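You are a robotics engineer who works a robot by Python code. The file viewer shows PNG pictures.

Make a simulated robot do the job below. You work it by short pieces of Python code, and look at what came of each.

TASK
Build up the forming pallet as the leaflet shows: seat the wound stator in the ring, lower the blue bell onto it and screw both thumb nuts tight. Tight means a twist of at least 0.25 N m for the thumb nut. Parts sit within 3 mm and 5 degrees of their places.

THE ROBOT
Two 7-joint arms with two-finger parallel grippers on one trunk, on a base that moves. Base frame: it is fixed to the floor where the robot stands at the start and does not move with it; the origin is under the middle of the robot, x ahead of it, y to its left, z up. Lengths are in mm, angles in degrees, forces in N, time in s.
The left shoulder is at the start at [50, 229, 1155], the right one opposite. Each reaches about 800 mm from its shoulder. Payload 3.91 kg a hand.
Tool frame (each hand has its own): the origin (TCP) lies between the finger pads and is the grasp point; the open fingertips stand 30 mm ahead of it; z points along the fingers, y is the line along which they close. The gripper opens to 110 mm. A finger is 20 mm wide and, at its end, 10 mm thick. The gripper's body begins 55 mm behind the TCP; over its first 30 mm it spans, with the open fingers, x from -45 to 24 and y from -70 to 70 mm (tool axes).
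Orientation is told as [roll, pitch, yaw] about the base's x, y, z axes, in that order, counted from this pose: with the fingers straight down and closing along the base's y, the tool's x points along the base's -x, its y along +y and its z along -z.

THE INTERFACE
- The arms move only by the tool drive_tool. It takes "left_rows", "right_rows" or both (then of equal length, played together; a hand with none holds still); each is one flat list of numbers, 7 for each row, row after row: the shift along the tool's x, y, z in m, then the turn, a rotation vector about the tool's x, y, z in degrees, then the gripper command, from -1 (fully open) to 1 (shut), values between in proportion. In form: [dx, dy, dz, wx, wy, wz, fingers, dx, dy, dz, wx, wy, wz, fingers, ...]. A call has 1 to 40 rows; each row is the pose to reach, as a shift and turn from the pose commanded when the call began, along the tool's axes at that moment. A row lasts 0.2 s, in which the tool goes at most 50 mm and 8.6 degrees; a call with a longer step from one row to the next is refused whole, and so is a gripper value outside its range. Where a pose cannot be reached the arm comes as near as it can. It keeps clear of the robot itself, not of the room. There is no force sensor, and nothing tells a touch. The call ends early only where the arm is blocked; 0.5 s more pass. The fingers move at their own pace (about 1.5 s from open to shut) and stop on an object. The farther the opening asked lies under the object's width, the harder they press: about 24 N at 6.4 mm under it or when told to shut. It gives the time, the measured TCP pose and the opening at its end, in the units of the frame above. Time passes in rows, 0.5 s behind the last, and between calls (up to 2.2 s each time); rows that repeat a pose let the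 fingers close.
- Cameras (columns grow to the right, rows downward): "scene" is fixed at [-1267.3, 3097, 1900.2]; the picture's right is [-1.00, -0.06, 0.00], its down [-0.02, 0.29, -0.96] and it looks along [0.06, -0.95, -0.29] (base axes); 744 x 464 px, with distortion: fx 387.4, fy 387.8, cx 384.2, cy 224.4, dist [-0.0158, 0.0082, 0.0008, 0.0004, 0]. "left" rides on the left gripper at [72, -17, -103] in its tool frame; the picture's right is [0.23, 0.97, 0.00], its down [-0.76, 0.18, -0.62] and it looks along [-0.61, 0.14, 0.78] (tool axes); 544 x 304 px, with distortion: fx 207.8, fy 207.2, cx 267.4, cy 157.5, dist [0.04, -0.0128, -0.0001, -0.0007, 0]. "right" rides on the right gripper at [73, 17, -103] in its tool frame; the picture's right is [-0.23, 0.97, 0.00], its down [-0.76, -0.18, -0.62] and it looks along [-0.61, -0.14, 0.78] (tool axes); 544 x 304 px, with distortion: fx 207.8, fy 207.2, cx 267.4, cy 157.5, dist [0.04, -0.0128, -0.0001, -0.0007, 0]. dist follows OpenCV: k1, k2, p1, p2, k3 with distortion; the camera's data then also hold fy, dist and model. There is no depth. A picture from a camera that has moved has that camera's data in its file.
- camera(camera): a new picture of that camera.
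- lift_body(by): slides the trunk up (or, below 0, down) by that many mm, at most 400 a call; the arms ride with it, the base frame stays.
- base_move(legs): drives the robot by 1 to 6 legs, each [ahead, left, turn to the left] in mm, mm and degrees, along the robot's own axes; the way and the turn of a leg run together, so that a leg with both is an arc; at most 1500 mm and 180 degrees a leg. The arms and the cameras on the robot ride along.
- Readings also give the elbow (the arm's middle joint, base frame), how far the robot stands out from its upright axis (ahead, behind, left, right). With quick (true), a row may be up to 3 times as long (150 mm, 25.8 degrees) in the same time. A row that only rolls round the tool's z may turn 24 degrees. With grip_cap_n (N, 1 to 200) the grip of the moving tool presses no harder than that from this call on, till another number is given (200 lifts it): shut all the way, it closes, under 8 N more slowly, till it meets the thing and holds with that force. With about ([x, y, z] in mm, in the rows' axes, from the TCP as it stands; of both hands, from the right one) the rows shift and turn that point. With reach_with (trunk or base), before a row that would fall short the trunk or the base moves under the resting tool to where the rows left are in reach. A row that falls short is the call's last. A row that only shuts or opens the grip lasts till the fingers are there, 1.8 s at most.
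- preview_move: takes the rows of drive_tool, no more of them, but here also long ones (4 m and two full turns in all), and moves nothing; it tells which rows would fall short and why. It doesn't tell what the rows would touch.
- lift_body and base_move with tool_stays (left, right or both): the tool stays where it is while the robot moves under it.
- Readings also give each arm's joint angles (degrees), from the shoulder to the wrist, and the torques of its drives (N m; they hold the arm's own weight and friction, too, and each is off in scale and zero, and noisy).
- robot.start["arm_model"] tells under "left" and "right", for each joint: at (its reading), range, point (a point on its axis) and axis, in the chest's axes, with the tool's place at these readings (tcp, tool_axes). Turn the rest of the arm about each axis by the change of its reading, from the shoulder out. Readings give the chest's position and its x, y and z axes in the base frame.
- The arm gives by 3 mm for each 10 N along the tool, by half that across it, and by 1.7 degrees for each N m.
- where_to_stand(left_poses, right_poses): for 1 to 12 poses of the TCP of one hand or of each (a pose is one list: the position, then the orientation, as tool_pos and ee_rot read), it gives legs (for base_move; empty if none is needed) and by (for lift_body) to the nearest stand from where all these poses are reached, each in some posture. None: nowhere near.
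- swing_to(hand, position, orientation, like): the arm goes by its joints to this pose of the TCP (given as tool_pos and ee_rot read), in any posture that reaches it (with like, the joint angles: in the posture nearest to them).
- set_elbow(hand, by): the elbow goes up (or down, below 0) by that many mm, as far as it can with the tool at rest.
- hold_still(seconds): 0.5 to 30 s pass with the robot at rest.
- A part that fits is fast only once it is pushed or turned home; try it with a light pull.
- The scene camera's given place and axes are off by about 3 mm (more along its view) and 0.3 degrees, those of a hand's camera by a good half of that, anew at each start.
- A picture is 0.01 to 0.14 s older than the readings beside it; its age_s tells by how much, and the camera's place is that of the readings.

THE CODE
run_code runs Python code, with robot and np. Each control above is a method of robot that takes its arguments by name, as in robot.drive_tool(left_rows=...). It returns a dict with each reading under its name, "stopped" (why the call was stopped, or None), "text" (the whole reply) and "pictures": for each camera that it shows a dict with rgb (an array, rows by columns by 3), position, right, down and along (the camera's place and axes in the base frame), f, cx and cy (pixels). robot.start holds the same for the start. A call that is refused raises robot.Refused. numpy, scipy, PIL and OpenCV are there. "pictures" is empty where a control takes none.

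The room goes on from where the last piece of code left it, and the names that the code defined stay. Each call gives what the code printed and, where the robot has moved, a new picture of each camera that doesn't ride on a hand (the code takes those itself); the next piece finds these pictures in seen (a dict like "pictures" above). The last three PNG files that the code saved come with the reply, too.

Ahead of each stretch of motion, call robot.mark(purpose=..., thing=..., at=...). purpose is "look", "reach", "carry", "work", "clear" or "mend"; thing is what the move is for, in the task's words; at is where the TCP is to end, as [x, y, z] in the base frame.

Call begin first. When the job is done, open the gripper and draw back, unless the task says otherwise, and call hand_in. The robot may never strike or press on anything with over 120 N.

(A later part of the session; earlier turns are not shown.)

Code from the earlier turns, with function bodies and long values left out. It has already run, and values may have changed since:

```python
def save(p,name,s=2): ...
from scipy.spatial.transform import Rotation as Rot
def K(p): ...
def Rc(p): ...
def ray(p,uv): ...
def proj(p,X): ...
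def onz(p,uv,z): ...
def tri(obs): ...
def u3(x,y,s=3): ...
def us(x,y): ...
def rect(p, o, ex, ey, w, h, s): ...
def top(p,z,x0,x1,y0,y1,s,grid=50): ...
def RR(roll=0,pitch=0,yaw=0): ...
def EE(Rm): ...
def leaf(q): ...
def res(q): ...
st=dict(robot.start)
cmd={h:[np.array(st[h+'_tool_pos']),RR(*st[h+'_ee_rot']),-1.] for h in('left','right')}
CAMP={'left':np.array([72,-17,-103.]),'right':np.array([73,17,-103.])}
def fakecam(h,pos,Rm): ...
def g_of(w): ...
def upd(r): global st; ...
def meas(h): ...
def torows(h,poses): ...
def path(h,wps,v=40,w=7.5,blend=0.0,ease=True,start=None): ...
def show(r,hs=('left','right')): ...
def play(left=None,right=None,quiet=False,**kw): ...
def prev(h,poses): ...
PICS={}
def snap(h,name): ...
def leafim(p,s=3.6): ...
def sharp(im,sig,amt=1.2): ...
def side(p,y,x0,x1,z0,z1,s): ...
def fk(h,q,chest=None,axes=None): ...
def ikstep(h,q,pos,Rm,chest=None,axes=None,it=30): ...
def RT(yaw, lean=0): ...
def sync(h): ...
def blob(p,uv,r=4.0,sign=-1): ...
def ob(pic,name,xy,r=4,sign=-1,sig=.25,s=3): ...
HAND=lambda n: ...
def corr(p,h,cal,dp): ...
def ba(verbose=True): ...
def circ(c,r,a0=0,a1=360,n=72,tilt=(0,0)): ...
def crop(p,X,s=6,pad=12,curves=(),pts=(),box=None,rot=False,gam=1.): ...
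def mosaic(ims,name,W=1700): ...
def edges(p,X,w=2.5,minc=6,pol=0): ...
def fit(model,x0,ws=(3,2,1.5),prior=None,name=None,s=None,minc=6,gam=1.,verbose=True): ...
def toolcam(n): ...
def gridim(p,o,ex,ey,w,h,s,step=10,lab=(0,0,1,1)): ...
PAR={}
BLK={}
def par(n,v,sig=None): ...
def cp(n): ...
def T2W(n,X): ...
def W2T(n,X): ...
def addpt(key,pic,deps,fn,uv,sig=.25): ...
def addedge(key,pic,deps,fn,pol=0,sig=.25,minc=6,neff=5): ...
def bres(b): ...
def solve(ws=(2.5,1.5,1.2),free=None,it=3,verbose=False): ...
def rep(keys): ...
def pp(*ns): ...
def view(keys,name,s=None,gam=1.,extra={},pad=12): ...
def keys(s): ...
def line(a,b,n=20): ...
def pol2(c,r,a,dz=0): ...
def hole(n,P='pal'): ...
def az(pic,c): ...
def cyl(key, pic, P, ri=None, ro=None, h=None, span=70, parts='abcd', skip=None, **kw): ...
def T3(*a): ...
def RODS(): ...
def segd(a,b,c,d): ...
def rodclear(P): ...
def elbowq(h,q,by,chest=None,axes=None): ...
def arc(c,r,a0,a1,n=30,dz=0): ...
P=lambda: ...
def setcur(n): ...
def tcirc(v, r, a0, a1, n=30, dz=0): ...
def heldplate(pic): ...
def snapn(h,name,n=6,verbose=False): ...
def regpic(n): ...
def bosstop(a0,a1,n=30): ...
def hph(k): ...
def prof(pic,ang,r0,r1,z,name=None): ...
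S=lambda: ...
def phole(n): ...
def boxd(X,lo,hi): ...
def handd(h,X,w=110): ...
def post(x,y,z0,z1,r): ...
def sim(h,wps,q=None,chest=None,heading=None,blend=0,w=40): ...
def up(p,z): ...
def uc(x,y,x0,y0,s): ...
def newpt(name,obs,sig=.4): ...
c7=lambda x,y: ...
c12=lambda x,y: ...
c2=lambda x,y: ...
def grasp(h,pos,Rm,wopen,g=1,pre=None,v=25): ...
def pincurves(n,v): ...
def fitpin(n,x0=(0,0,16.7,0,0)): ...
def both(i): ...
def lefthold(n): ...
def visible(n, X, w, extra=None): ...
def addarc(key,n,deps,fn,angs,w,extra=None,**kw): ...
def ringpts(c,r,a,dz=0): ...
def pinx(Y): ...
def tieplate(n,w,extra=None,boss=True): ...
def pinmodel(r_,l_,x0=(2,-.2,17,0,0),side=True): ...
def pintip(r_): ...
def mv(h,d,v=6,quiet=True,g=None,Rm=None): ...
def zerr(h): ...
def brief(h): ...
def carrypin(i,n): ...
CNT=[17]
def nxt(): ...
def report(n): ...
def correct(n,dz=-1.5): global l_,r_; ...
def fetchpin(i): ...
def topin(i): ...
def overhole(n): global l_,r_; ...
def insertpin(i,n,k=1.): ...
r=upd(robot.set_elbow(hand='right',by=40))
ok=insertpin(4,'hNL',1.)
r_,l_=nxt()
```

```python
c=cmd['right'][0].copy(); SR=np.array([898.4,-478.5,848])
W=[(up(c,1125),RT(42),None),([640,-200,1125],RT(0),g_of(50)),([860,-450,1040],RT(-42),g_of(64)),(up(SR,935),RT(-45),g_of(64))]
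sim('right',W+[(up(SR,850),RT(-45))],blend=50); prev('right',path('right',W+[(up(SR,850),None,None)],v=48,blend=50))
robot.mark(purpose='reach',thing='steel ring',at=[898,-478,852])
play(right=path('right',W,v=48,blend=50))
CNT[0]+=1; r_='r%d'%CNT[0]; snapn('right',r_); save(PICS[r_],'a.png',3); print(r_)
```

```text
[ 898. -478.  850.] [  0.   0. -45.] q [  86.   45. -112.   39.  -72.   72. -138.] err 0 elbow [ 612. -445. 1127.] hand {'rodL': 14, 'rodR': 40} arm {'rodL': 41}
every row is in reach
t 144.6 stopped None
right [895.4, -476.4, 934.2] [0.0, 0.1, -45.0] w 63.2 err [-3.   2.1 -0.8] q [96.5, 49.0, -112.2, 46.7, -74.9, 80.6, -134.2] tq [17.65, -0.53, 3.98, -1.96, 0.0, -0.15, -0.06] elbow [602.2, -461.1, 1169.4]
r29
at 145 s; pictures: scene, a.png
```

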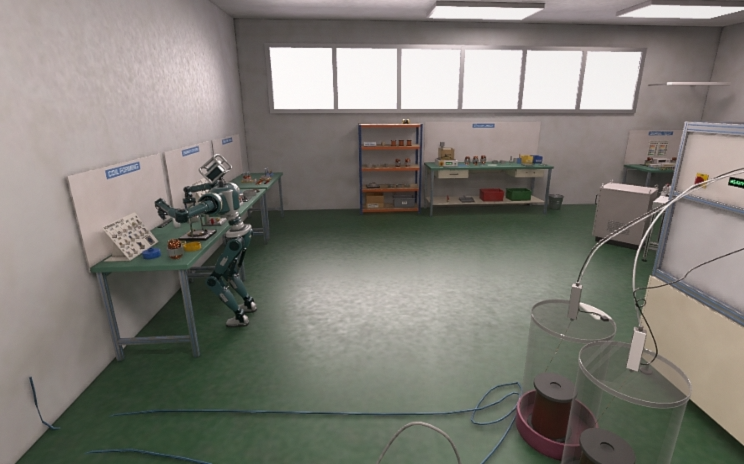

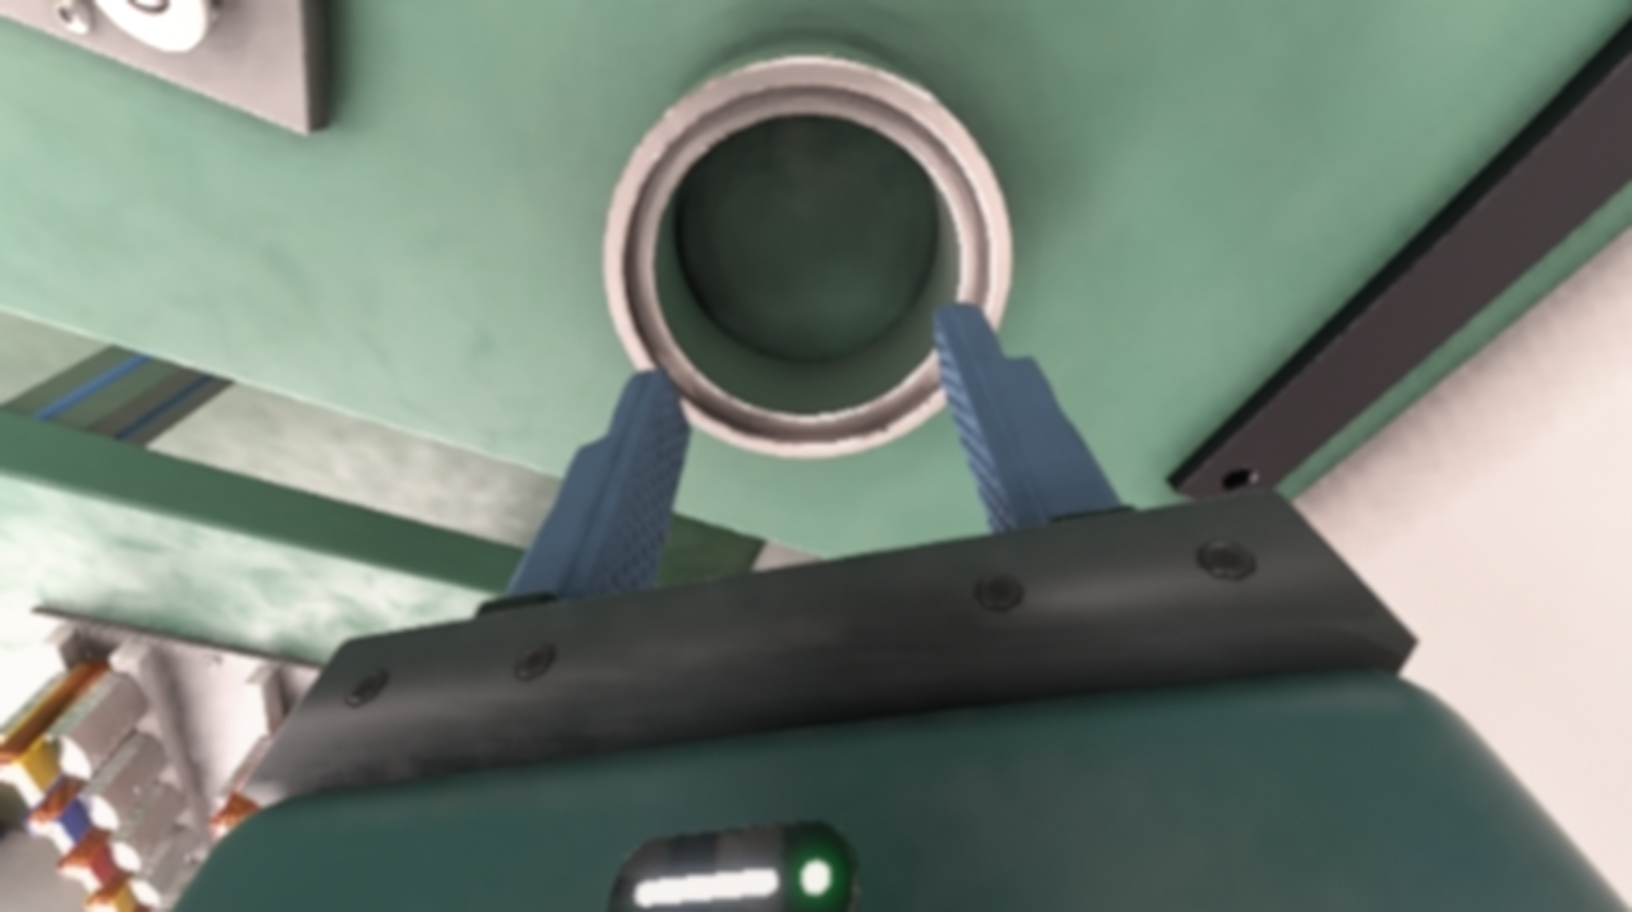

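```python
par('sring',[898.4,-478.5,848,64,57,50,6,800],[5,5,5,3,3,.5,3,.8]); G=lambda:PAR['sring']
[BLK.pop(k) for k in keys('sring')]
n='r29'; a=az(n,G())
for ws,names in (((4,3,2),'a'),((2,1.5),'b')):
    if names=='a':
        addarc('sring_o',n,['sring'],lambda t:ringpts(G(),G()[3],t),a+np.arange(0,360,4),63)
        addarc('sring_i',n,['sring'],lambda t:ringpts(G(),G()[5],t,-G()[6]),a+np.arange(0,360,4),63)
        for m in('r2','r3'): addarc('sring_o',m,['sring'],lambda t:ringpts(G(),G()[3],t),az(m,G())+np.arange(60,300,4),110)
    else:
        addarc('sring_c',n,['sring'],lambda t:ringpts(G(),G()[4],t),a+np.arange(-70,70,4),63,minc=3)
        addarc('sring_b',n,['sring'],lambda t:ringpts(up(G(),G()[7]),G()[5],t),a+np.arange(100,260,4),63,minc=2,sig=.6)
    solve(ws=ws,free=['sring','dp_r29','dp_r3'])
pp('sring','dp_r29'); rep(keys('sring')); view(keys('sring'),'a.png',6,gam=.8)
```

```text
sring [ 8.9960e+02 -4.8063e+02  8.4051e+02  6.3450e+01  5.7340e+01  4.9960e+01
  6.3000e-01  8.0007e+02] +- [0.62 0.46 0.78 0.23 0.24 0.19 0.42 0.71]
dp_r29 [-0.94  0.09 -0.06 -0.05 -0.09  0.07] +- [0.52 0.47 0.53 0.1  0.1  0.11]
sring_o1_r29 n21 0.28/0.54; sring_o2_r29 n21 -0.29/0.42; sring_o3_r29 n18 0.76/0.76; sring_i1_r29 n60 0.04/0.08; sring_i2_r29 n23 -0.04/0.09; sring_o1_r2 n11 0.10/0.37; sring_o1_r3 n23 0.10/0.26; sring_o2_r3 n12 0.40/0.73; sring_c1_r29 n34 0.10/0.64; sring_b1_r29 n40 -0.05/0.23
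at 145 s; pictures: a.png
```

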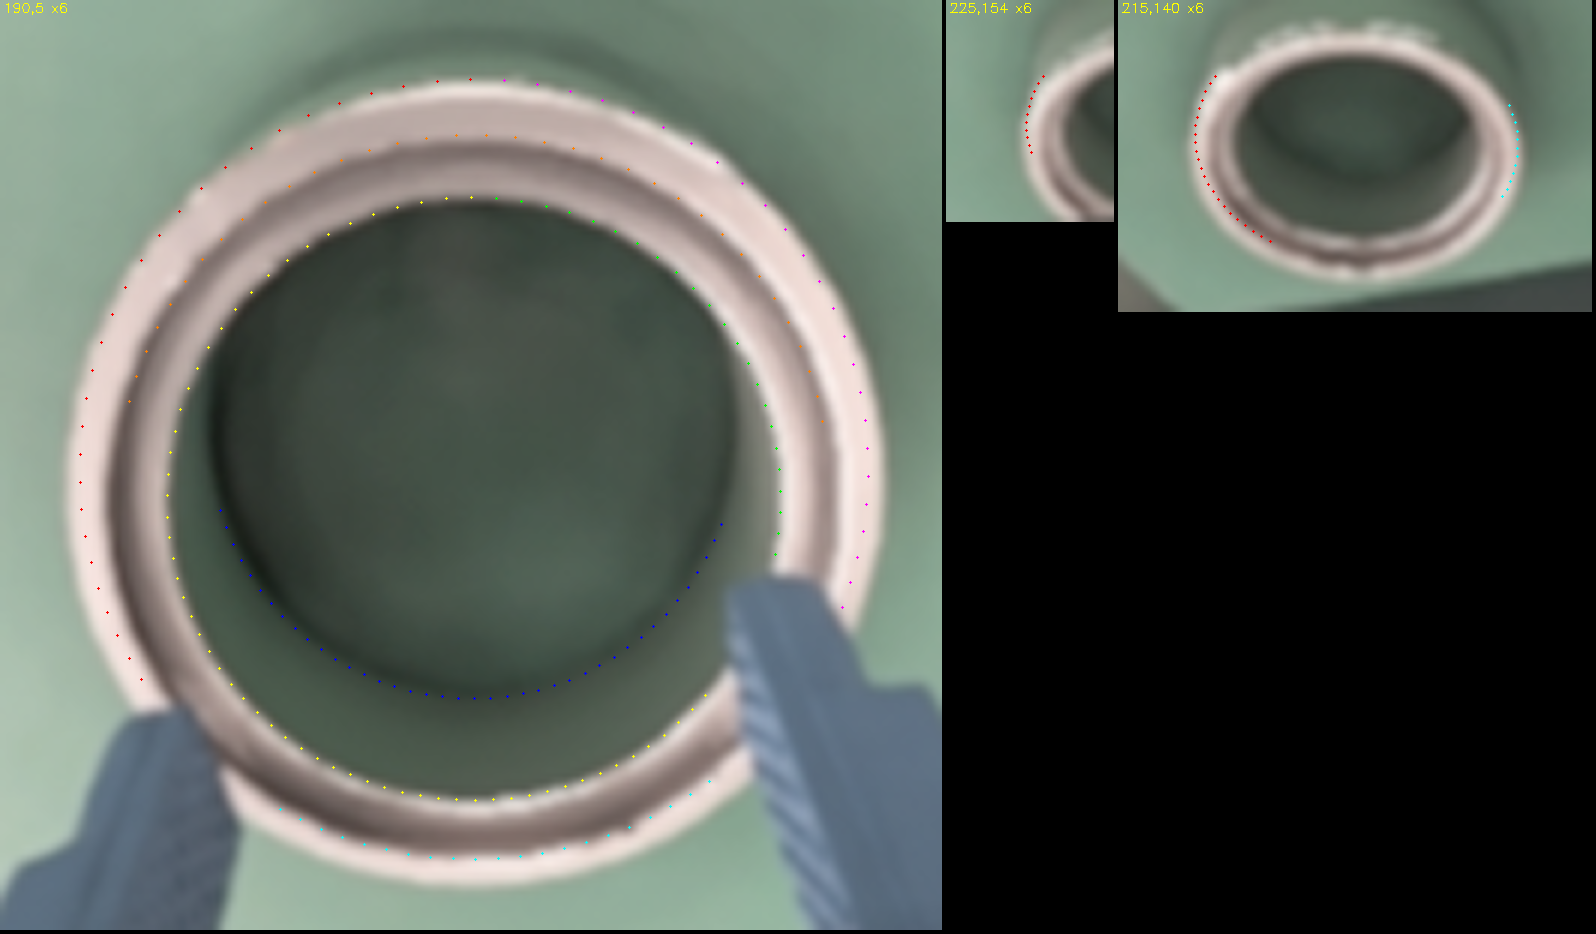

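```python
par('sring',[899.6,-480.6,848.5,65,56.5,50,8.5,800],[5,5,5,3,3,.3,3,.8])
[BLK.pop(k) for k in keys('sring')]
addarc('sring_o',n,['sring'],lambda t:ringpts(G(),G()[3],t),a+np.arange(50,310,4),63)
addarc('sring_i',n,['sring'],lambda t:ringpts(G(),G()[5],t,-G()[6]),a+np.arange(0,360,4),63)
for m in('r2','r3'):
    addarc('sring_o',m,['sring'],lambda t:ringpts(G(),G()[3],t),az(m,G())+np.arange(80,280,4),110)
    addarc('sring_i',m,['sring'],lambda t:ringpts(G(),G()[5],t,-G()[6]),az(m,G())+np.arange(90,270,4),110)
addarc('sring_c',n,['sring'],lambda t:ringpts(G(),G()[4],t),a+np.arange(-70,70,4),63,minc=3)
addarc('sring_b',n,['sring'],lambda t:ringpts(up(G(),G()[7]),G()[5],t),a+np.arange(100,260,4),63,minc=2,sig=.6)
solve(ws=(2,1.5,1.2),free=['sring','dp_r29','dp_r3'])
pp('sring','dp_r29'); rep(keys('sring')); view(keys('sring'),'a.png',6,gam=.8)
```

```text
sring [ 899.46 -480.47  848.18   63.65   57.79   49.94    8.78  799.85] +- [0.61 0.41 0.78 0.24 0.22 0.17 0.43 0.71]
dp_r29 [-1.04  0.11 -0.29  0.05 -0.02  0.07] +- [0.54 0.43 0.51 0.1  0.1  0.11]
sring_o1_r29 n16 -0.16/0.16; sring_o2_r29 n21 -0.04/0.05; sring_o3_r29 n12 0.07/0.18; sring_i1_r29 n60 0.09/0.09; sring_i2_r29 n23 -0.05/0.07; sring_o1_r2 n6 0.25/0.25; sring_i1_r2 n4 -0.25/0.25; sring_o1_r3 n12 0.13/0.17; sring_o2_r3 n6 0.24/0.24; sring_i1_r3 n19 -0.08/0.16; sring_i2_r3 n9 -0.21/0.21; sring_c1_r29 n35 -0.05/0.17; sring_b1_r29 n40 -0.17/0.20
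at 145 s; pictures: a.png
```

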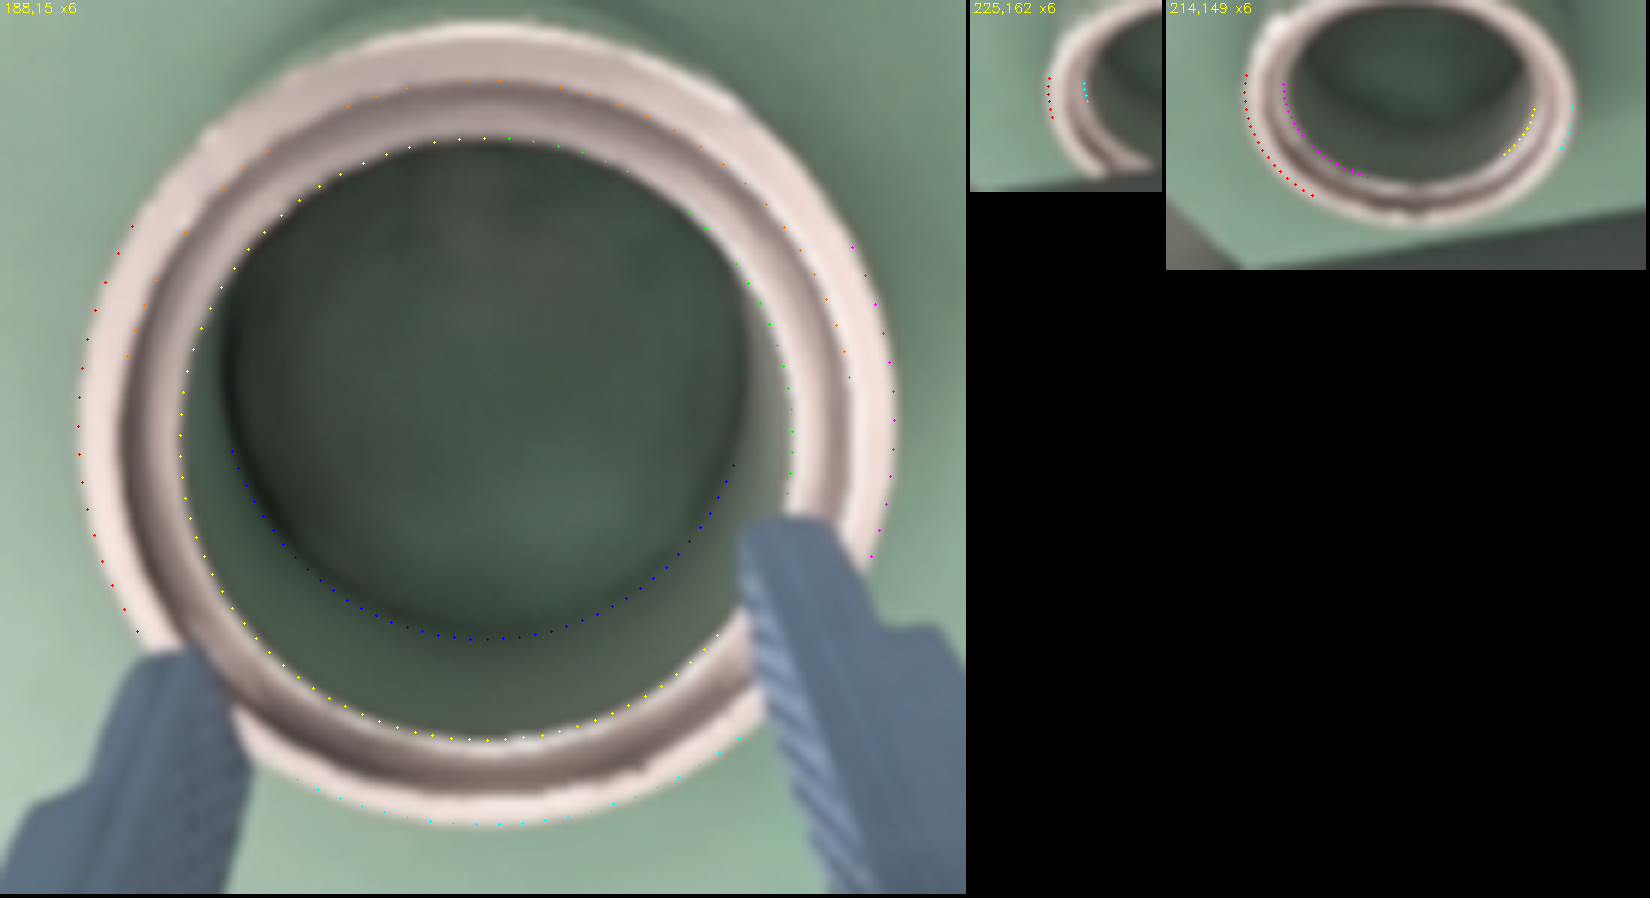

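```python
setcur('r29'); tg=up(G(),851); Rk=RT(-45)
play(right=path('right',[(up(tg,890),Rk,g_of(68)),(tg,Rk,g_of(68))],v=20)+[(tg,Rk,g_of(105))])
robot.mark(purpose='carry',thing='steel ring',at=[590,-26,883])
play(right=path('right',[(tg+[0,0,25],None,None)],v=10))
CNT[0]+=1; r_='r%d'%CNT[0]; snapn('right',r_)
def heldring(n,x0=(-.5,0,3,0,0)):
    par('hr',x0,[2,1,5,1.5,1.5]); [BLK.pop(k) for k in keys('hr_')]; V=lambda:PAR['hr']
    def tc(r,t,dz=0): 
        t=np.radians(t); Q=Rot.from_rotvec(np.radians([V()[3],V()[4],0])).as_matrix(); return T2W(n,V()[:3]+np.c_[r*np.cos(t),r*np.sin(t),0*t+dz]@Q.T)
    addarc('hr_o',n,['hr'],lambda t:tc(63.65,t),np.arange(-175,180,4),78)
    addarc('hr_i',n,['hr'],lambda t:tc(49.94,t,8.78),np.arange(-175,180,4),78)
    solve(ws=(4,2,1.5),free=['hr']); pp('hr'); rep(keys('hr_'))
heldring(r_); view(keys('hr_'),'a.png',4,pad=30)
```

```text
t 150.9 stopped None
right [900.1, -481.0, 852.2] [-0.2, -0.2, -45.2] w 77.8 err [ 0.6 -0.5  1.2] q [85.3, 44.8, -110.6, 38.4, -73.2, 72.8, -138.1] tq [15.35, 1.77, 2.41, -2.77, -0.17, 0.28, -0.09] elbow [612.5, -443.7, 1124.9]
t 152.3 stopped None
right [899.4, -482.6, 868.1] [-0.4, -0.1, -45.3] w 77.8 err [-0.1 -2.1 -7.9] q [87.7, 46.1, -110.6, 40.6, -74.2, 74.6, -137.1] tq [27.94, -0.18, 6.96, -4.2, 0.23, 0.04, -0.12] elbow [610.6, -447.2, 1138.7]
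hr [-0.12 -0.32  3.51  0.24 -0.34] +- [0.07 0.11 0.26 0.4  0.4 ]
hr_o1_r30 n44 0.24/0.25; hr_i1_r30 n4 -0.25/0.25; hr_i2_r30 n37 -0.42/0.42
at 154 s; pictures: scene, a.png
```

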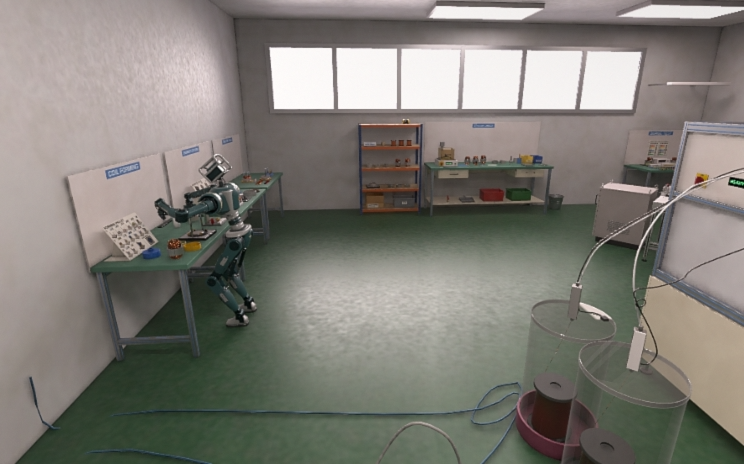

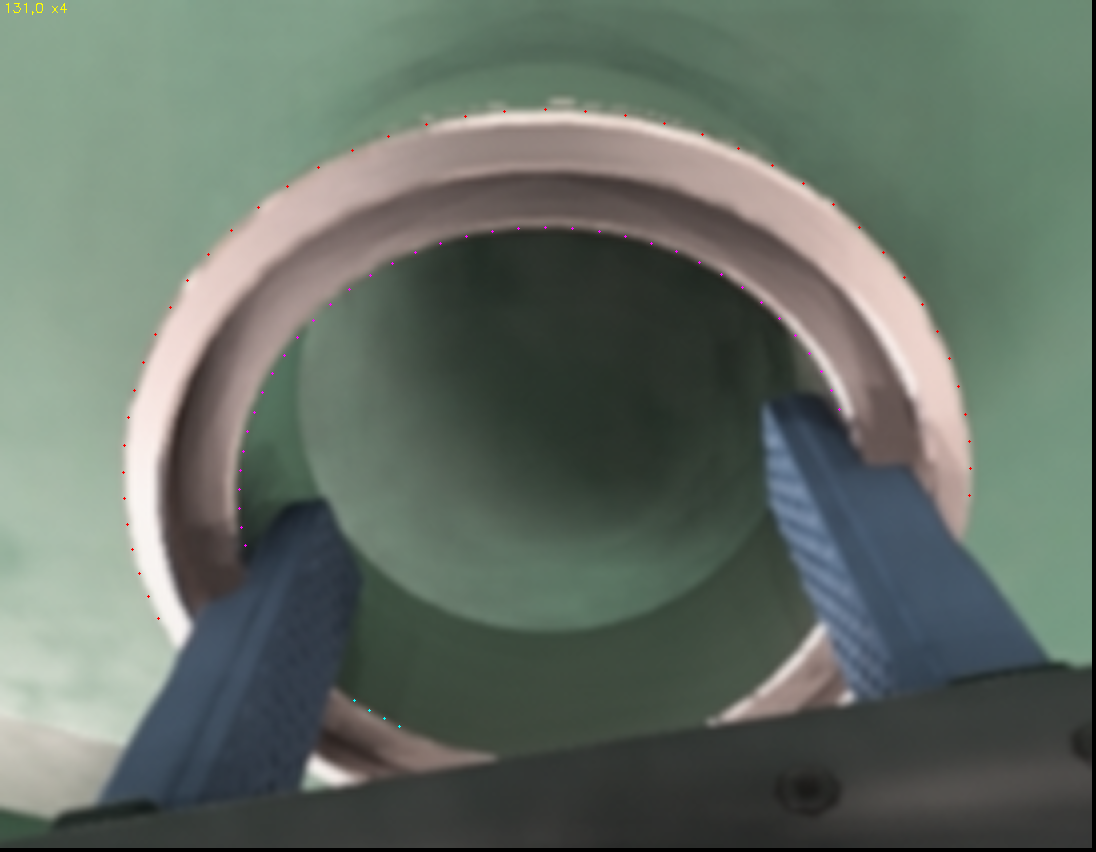

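```python
setcur(r_); pcx,pcy=PAR['pal'][:2]
W=[([895,-478,1010],RT(-44),None),([740,-250,1140],RT(-30),None),([pcx,pcy,1135],RT(-18),None)]
sim('right',W,blend=70); prev('right',path('right',W,v=28,blend=70))
play(right=path('right',W,v=28,blend=70))
CNT[0]+=1; r_='r%d'%CNT[0]; snapn('right',r_); heldring(r_); view(keys('hr_'),'a.png',4,pad=30); print(cp(r_)['tcp'])
sim('right',[([pcx,pcy,883],RT(-18))],w=78); sim('right',[60,([pcx,pcy,883],RT(-18))],w=78)
```

```text
[ 590.  -26. 1135.] [  0.   0. -18.] q [128.  20. -93. 113. -53.  86. -66.] err 0 elbow [ 607. -326. 1335.] hand {'rodR': 53} arm {}
every row is in reach
t 162.0 stopped None
right [586.1, -27.7, 1136.3] [0.3, -0.1, -18.0] w 77.8 err [-4.1 -1.3  1.3] q [130.5, 20.5, -94.6, 114.7, -51.6, 83.8, -66.4] tq [16.01, 3.35, 8.58, -8.79, 0.05, -0.09, -0.12] elbow [598.6, -327.2, 1345.3]
hr [-0.14 -0.35  2.4   0.53 -1.81] +- [0.09 0.16 0.27 0.46 0.49]
hr_o1_r31 n34 0.47/0.47; hr_i1_r31 n3 -0.65/0.65; hr_i2_r31 n26 -0.90/0.90
[ 587.15160913  -27.94469915 1135.39016588]
[590. -26. 883.] [  0.   0. -18.] q [ 108.    9. -122.  121.  -89.   57.  -50.] err 0 elbow [ 664. -267. 1238.] hand {'rodL': 17, 'rodR': 12} arm {'rodL': 55, 'rodR': 28}
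 elbow 60 [ 148.   17. -112.  115.  -38.   72.  -79.]
[590. -26. 883.] [  0.   0. -18.] q [ 128.   -8. -138.  121.  -68.   30.  -58.] err 0 elbow [ 610. -184. 1328.] hand {'rodL': 17, 'rodR': 12} arm {'rodL': 55, 'rodR': 49}
at 164 s; pictures: scene, a.png
```

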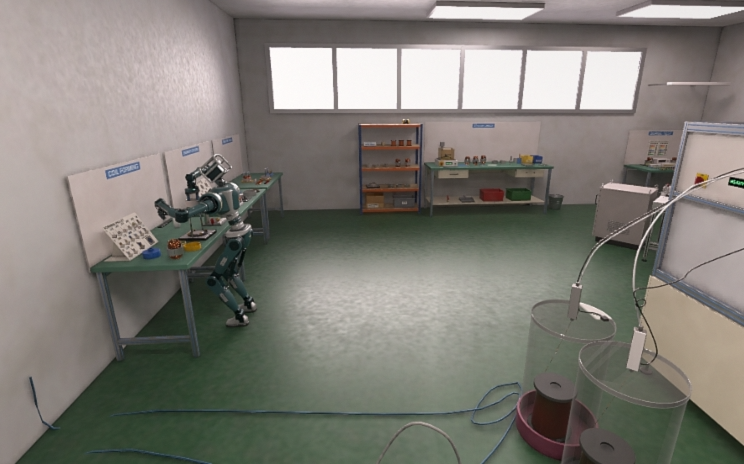

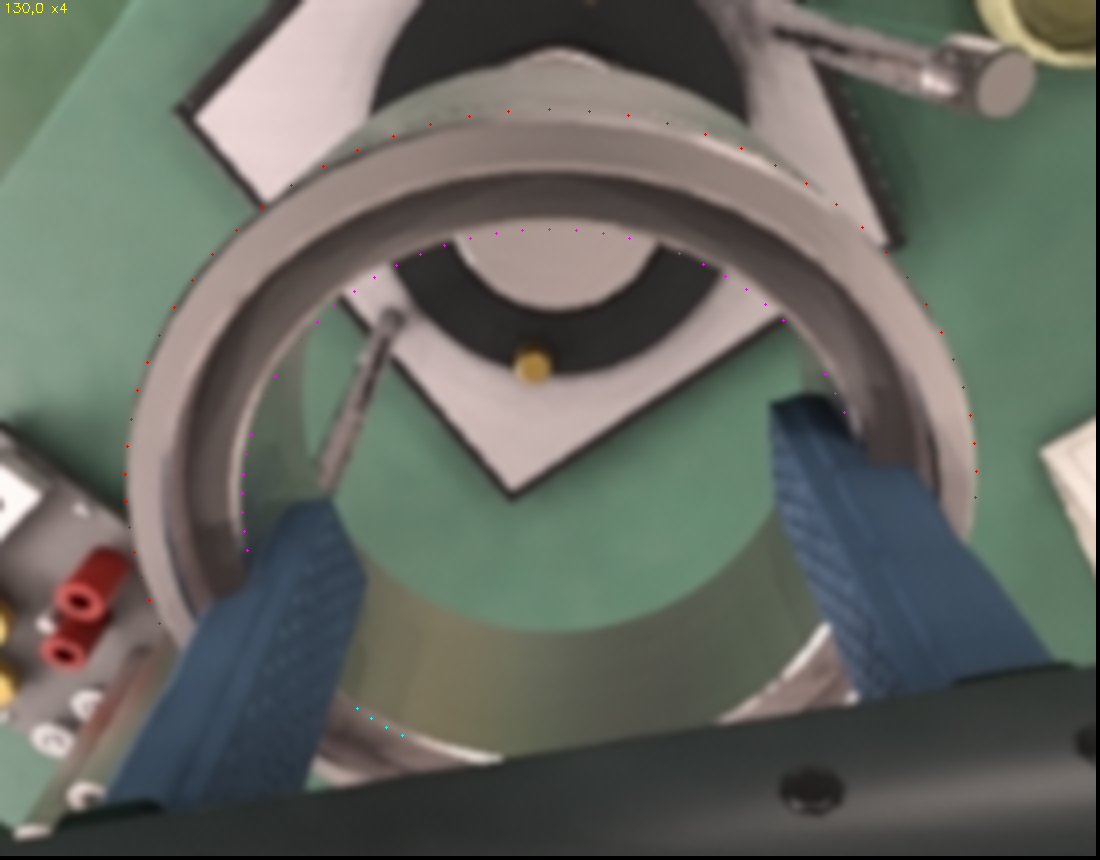

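```python
setcur(r_); Rk=RT(-8)
play(right=path('right',[([pcx,pcy,1090],Rk,None),([pcx,pcy,910],Rk,None)],v=25))
r_,l_=nxt(); lefthold(l_)
def ringx(Y):
    rr=np.hypot(Y[:,0],Y[:,1]); return np.hypot(np.maximum(np.maximum(50-rr,rr-64),0),np.maximum(np.maximum(3.5-Y[:,2],Y[:,2]-51.5),0))
tieplate(r_,78,ringx)
def hrc(n,r,t,dz=0):
    V=PAR['hr']; t=np.radians(t); Q=Rot.from_rotvec(np.radians([V[3],V[4],0])).as_matrix(); return T2W(n,V[:3]+np.c_[r*np.cos(t),r*np.sin(t),0*t+dz]@Q.T)
par('hr',[-.1,-.2,3.6,0,0],[.4,.3,1,.4,.4]); [BLK.pop(k) for k in keys('hr_')]
addarc('hr_b',r_,['hr'],lambda t,n=r_:hrc(n,50,t,48.2),np.arange(110,250,4),78)
solve(ws=(3,2,1.5),free=['hr','dp_'+r_,'dp_'+l_]); pp('hr','dp_'+r_); rep(keys('_'+r_))
bc=hrc(r_,0,np.array([0]),48.2)[0]; print('ring bottom - pallet',(bc-PAR['pal'][:3]).round(2))
cv=[hrc(r_,64,np.arange(0,360,6),48.2),hrc(r_,64,np.arange(0,360,6),0)]
mosaic([crop(cp(r_),None,4,box=(120,0,420,200),curves=[BLK[k]['fn']() for k in keys('_'+r_)]),crop(cp(l_),None,8,box=(150,5,265,115),curves=cv,rot=True)],'a.png',1400)
```

```text
t 168.9 stopped None
right [591.1, -25.7, 909.7] [0.0, -0.3, -7.9] w 77.8 err [ 0.9  0.7 -0.3] q [109.0, 12.0, -117.1, 122.4, -85.8, 61.3, -62.1] tq [17.72, 2.12, 8.84, -1.9, 0.02, -0.08, -0.12] elbow [659.3, -278.3, 1241.0]
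[591.7 -25.7 909.4] [-0.07 -0.24 -7.87]
left picture shift [-0.49  0.19]
hr [ 0.17 -0.17  5.25 -0.1   0.37] +- [0.37 0.27 0.61 0.23 0.32]
dp_r32 [-0.38 -0.59  0.33  0.02 -0.09 -0.03] +- [0.35 0.28 0.44 0.11 0.11 0.11]
boss_1_r32 n45 0.01/0.13; hr_b1_r32 n30 -0.00/0.01
ring bottom - pallet [ 1.51 -0.1  34.07]
at 172 s; pictures: scene, a.png
```

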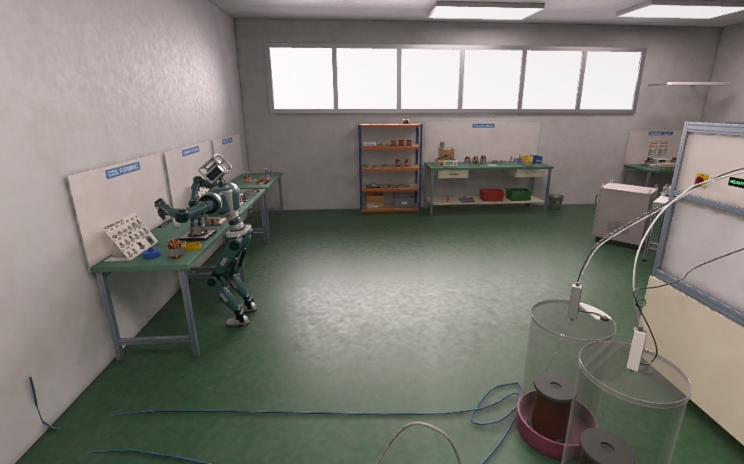

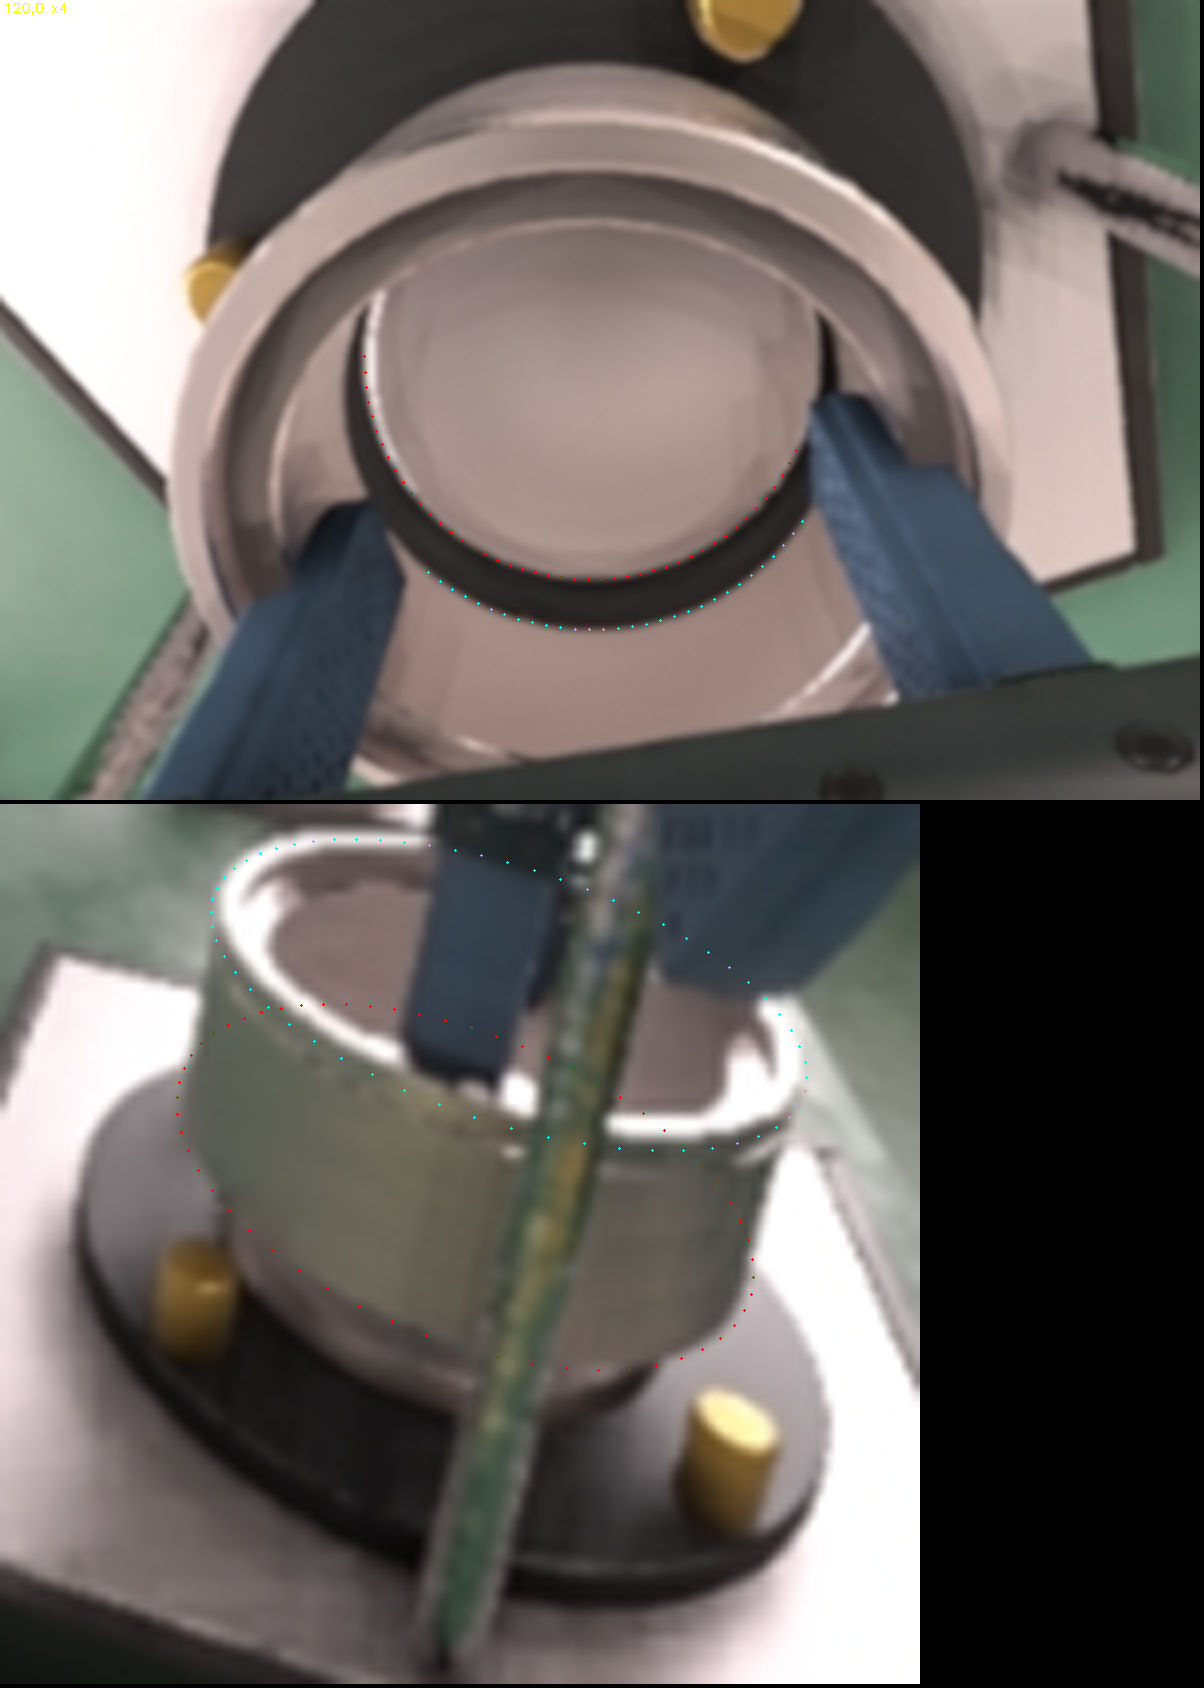

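```python
setcur(r_); c=cmd['right'][0]+[-1.3,.1,0]; z=c[2]
play(right=path('right',[(up(c,z-3),None,None)],v=3,ease=False)+path('right',[(up(c,z-21),None,None)],v=4,start=[up(c,z-3),cmd['right'][1],cmd['right'][2]]),quiet=True); brief('right')
if zerr('right')<2.8:
    mv('right',[0,0,-10],v=3); brief('right')
r_,l_=nxt()
mosaic([crop(cp(r_),None,4,box=(120,0,420,200)),crop(cp(l_),None,8,box=(150,5,265,115),rot=True,curves=[circ(up(PAR['pal'],831.5),64),circ(up(PAR['pal'],879.7),64)])],'a.png',1400)
```

```text
175.8 [589.9, -26.3, 890.7] [0.0, -0.3, -8.1] w 77.8 err [-0.8 -0.   2.2] tq [18.6, 1.46, 8.8, -0.54, 0.11, -0.15, -0.07]
177.1 [590.6, -25.8, 886.7] [-0.3, 0.0, -7.9] w 77.8 err [-0.1  0.5  8.2] tq [10.78, -0.27, 4.83, -0.52, 0.04, -0.63, -0.1]
[590.7 -25.5 886.4] [-0.33 -0.07 -7.9 ]
at 181 s; pictures: scene, a.png
```

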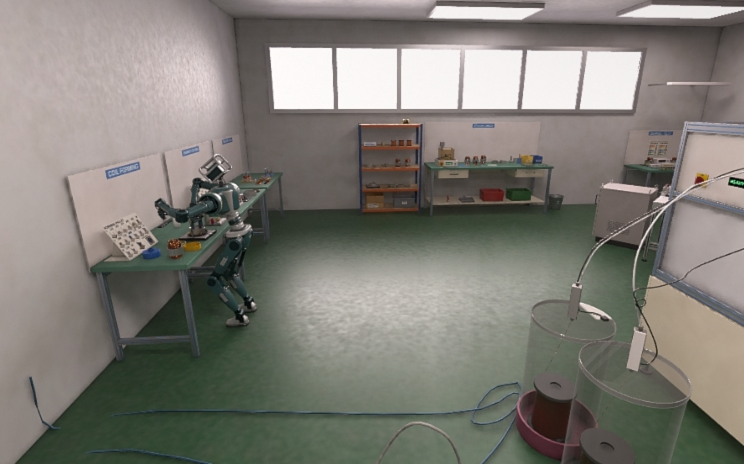

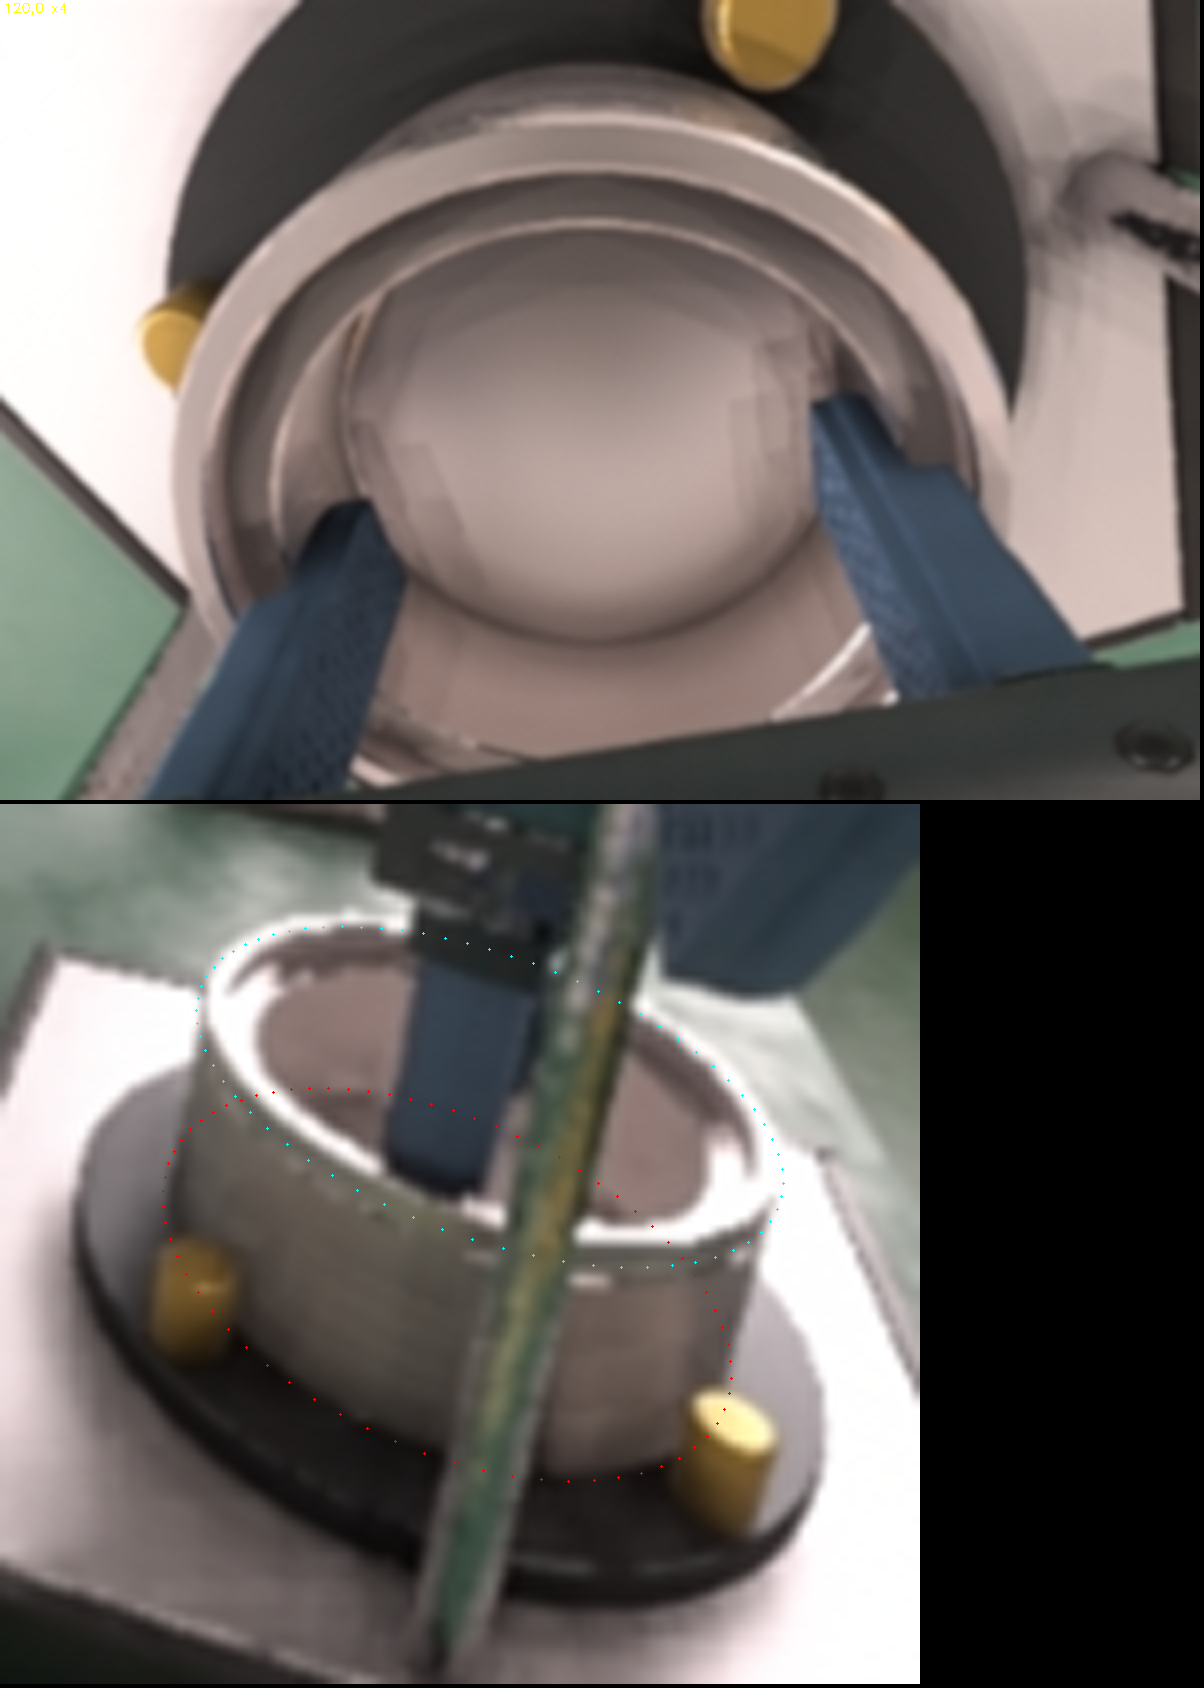

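```python
par('cup',[622,202,828,48,44,28],[8,8,5,3,3,1]); 
q=cp('l0'); print(onz(q,uc(236,764,260,20,7),828),onz(q,uc(236,785,260,20,7),835),onz(q,uc(690,340,260,20,7),835))
obsR=([585,-255,1035],RT(58,38))
fc=fakecam('right',np.array(obsR[0],float),obsR[1]); print(fc['position'].round(),proj(fc,[[590,-26,840],[590,-26,900],[590,-26,1000],[582,72,1050],[598,-125,1050],[530,-26,880],[650,-26,880]]).round())
for e in [([600,-255,1035],RT(62,38)),([610,-250,1030],RT(70,40)),([640,-240,1030],RT(-262,40))]:
    fc=fakecam('right',np.array(e[0],float),e[1]); print(fc['position'].round(),proj(fc,[[590,-26,840],[590,-26,900],[590,-26,1000],[582,72,1050],[598,-125,1050],[530,-26,880],[650,-26,880]]).round().tolist())
c=cmd['right'][0]
for e in [obsR,([600,-255,1035],RT(62,38))]:
    W=[(up(c,1110),RT(-8),None),([600,-200,1130],RT(25,15),None),(e[0],e[1],None)]
    sim('right',W,blend=40,w=10); prev('right',path('right',W,blend=40,v=45))
sim('left',[([622,202,930],RT(-10)),([622,202,850],RT(-10)),([622,180,1120],RT(-5)),([590,-26,1120],RT(10)),60,([590,-26,890],RT(10))],blend=0,w=50)
```

```text
[618.67093218 203.38338657 828.        ] [622.24002286 203.81605258 835.        ] [467.29049732 276.77871379 835.        ]
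[ 506. -349. 1071.] [[341.  54.]
 [349.  86.]
 [365. 145.]
 [396. 178.]
 [340. 179.]
 [388.  52.]
 [314.  92.]]
[ 528. -354. 1071.] [[340.0, 54.0], [349.0, 86.0], [365.0, 145.0], [391.0, 179.0], [345.0, 178.0], [388.0, 54.0], [312.0, 92.0]]
[ 552. -359. 1062.] [[327.0, 56.0], [335.0, 89.0], [349.0, 148.0], [368.0, 180.0], [337.0, 180.0], [373.0, 61.0], [298.0, 92.0]]
[ 640. -363. 1062.] [[283.0, 72.0], [289.0, 103.0], [299.0, 158.0], [302.0, 191.0], [310.0, 185.0], [321.0, 87.0], [254.0, 98.0]]
[ 585. -255. 1035.] [  0. -38.  58.] q [ 170.  122. -147.  144.  -82.   97. -172.] err 37 elbow [ 378. -529.  998.] hand {'rodL': 18, 'rodR': 20} arm {'rodL': 58, 'rodR': 40}
right hand would fall short: row 13, 14, 15, 16, 17 (row 13: joint 4 at its end (1 is at the shoulder); short by 17.0 mm and 6.0 degrees; the last pose is in reach with the trunk moved by -100.0 mm; with reach_with the robot looks for a place from which the rows are in reach)
[ 600. -255. 1035.] [  0. -38.  62.] q [ 170.  112. -147.  144.  -81.   86. -172.] err 27 elbow [ 388. -550. 1047.] hand {'rodL': 18, 'rodR': 20} arm {'rodL': 58, 'rodR': 39}
right hand would fall short: row 13, 14, 15, 16, 17 (row 13: joint 4 at its end (1 is at the shoulder); short by 16.0 mm and 6.0 degrees; the last pose is in reach with the trunk moved by -100.0 mm; with reach_with the robot looks for a place from which the rows are in reach)
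[ 590.  -26. 1120.] [ 0.  0. 10.] q [ 106.   11.  -74.  110.  112. -102.  108.] err 0 elbow [ 613.  266. 1241.] hand {'rodL': 35} arm {}
 elbow 60 [119.  14. -86. 110. 120. -90. 102.]
[590. -26. 890.] [ 0.  0. 10.] q [  99.    8. -111.  117.   89.  -68.  112.] err 0 elbow [ 627.  251. 1191.] hand {'rodL': 21, 'rodR': 22} arm {'rodL': 20, 'rodR': 57}
at 184 s; pictures: scene
```

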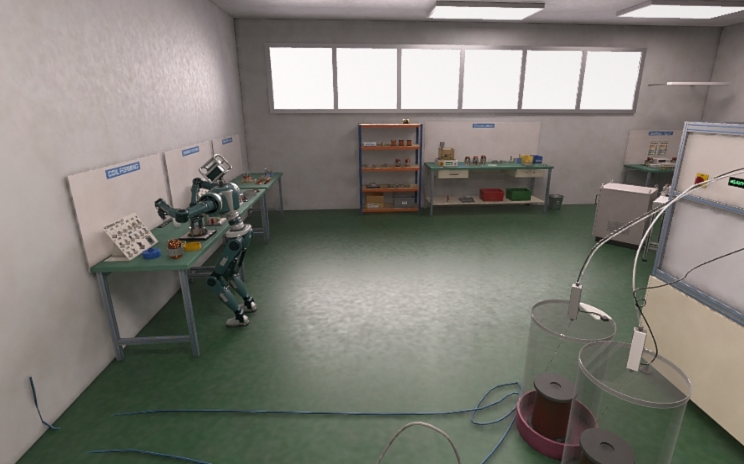

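```python
Rk=RT(-229,42); tp=np.array([745,-315,1055.])-Rk@CAMP['right']; obsR=(tp.round(),Rk); print(obsR[0])
fc=fakecam('right',obsR[0],obsR[1]); print(proj(fc,[[590,-26,830],[590,-26,900],[590,-26,1000],[582,72,1050],[598,-125,1050],[530,-26,880],[650,-26,880],[620,-90,830]]).round().tolist())
WR=[(up(c,1105),RT(-8),None),([640,-120,1130],RT(-90,5),g_of(110)),([680,-200,1100],RT(-170,20),None),(obsR[0],obsR[1],None)]
sim('right',WR,blend=30,w=110); prev('right',path('right',WR,blend=30,v=48,w=8.2)); print(len(path('right',WR,blend=30,v=48,w=8.2)))
sync('left')
WL=[([630,215,1020],RT(-40,15),g_of(60)),([620,203,920],RT(-5),g_of(56))]
sim('left',WL,blend=30,w=110); prev('left',path('left',WL,blend=30))
```

```text
[ 677. -211. 1027.]
[[237.0, 66.0], [243.0, 104.0], [251.0, 162.0], [236.0, 197.0], [290.0, 187.0], [271.0, 97.0], [205.0, 87.0], [235.0, 34.0]]
[ 677. -211. 1027.] [  0. -42. 131.] q [ 134.   51. -146.  106.  -23.   72.   74.] err 0 elbow [ 541. -478. 1283.] hand {'rodL': 18, 'rodR': 20} arm {'rodL': 58, 'rodR': 40}
right hand would fall short: row 29, 30, 31, 32, 33, 34 (row 29: joint 6, 7 at its end (1 is at the shoulder); short by 3.0 mm and 98.0 degrees; another posture of the arm reaches the last pose; with reach_with the robot looks for a place from which the rows are in reach)
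34
[620. 203. 920.] [ 0.  0. -5.] q [ 74.  58. -81. 129.  80. -92.  60.] err 0 elbow [ 473.  465. 1105.] hand {'rodL': 57} arm {}
every row is in reach
at 186 s; pictures: scene
```

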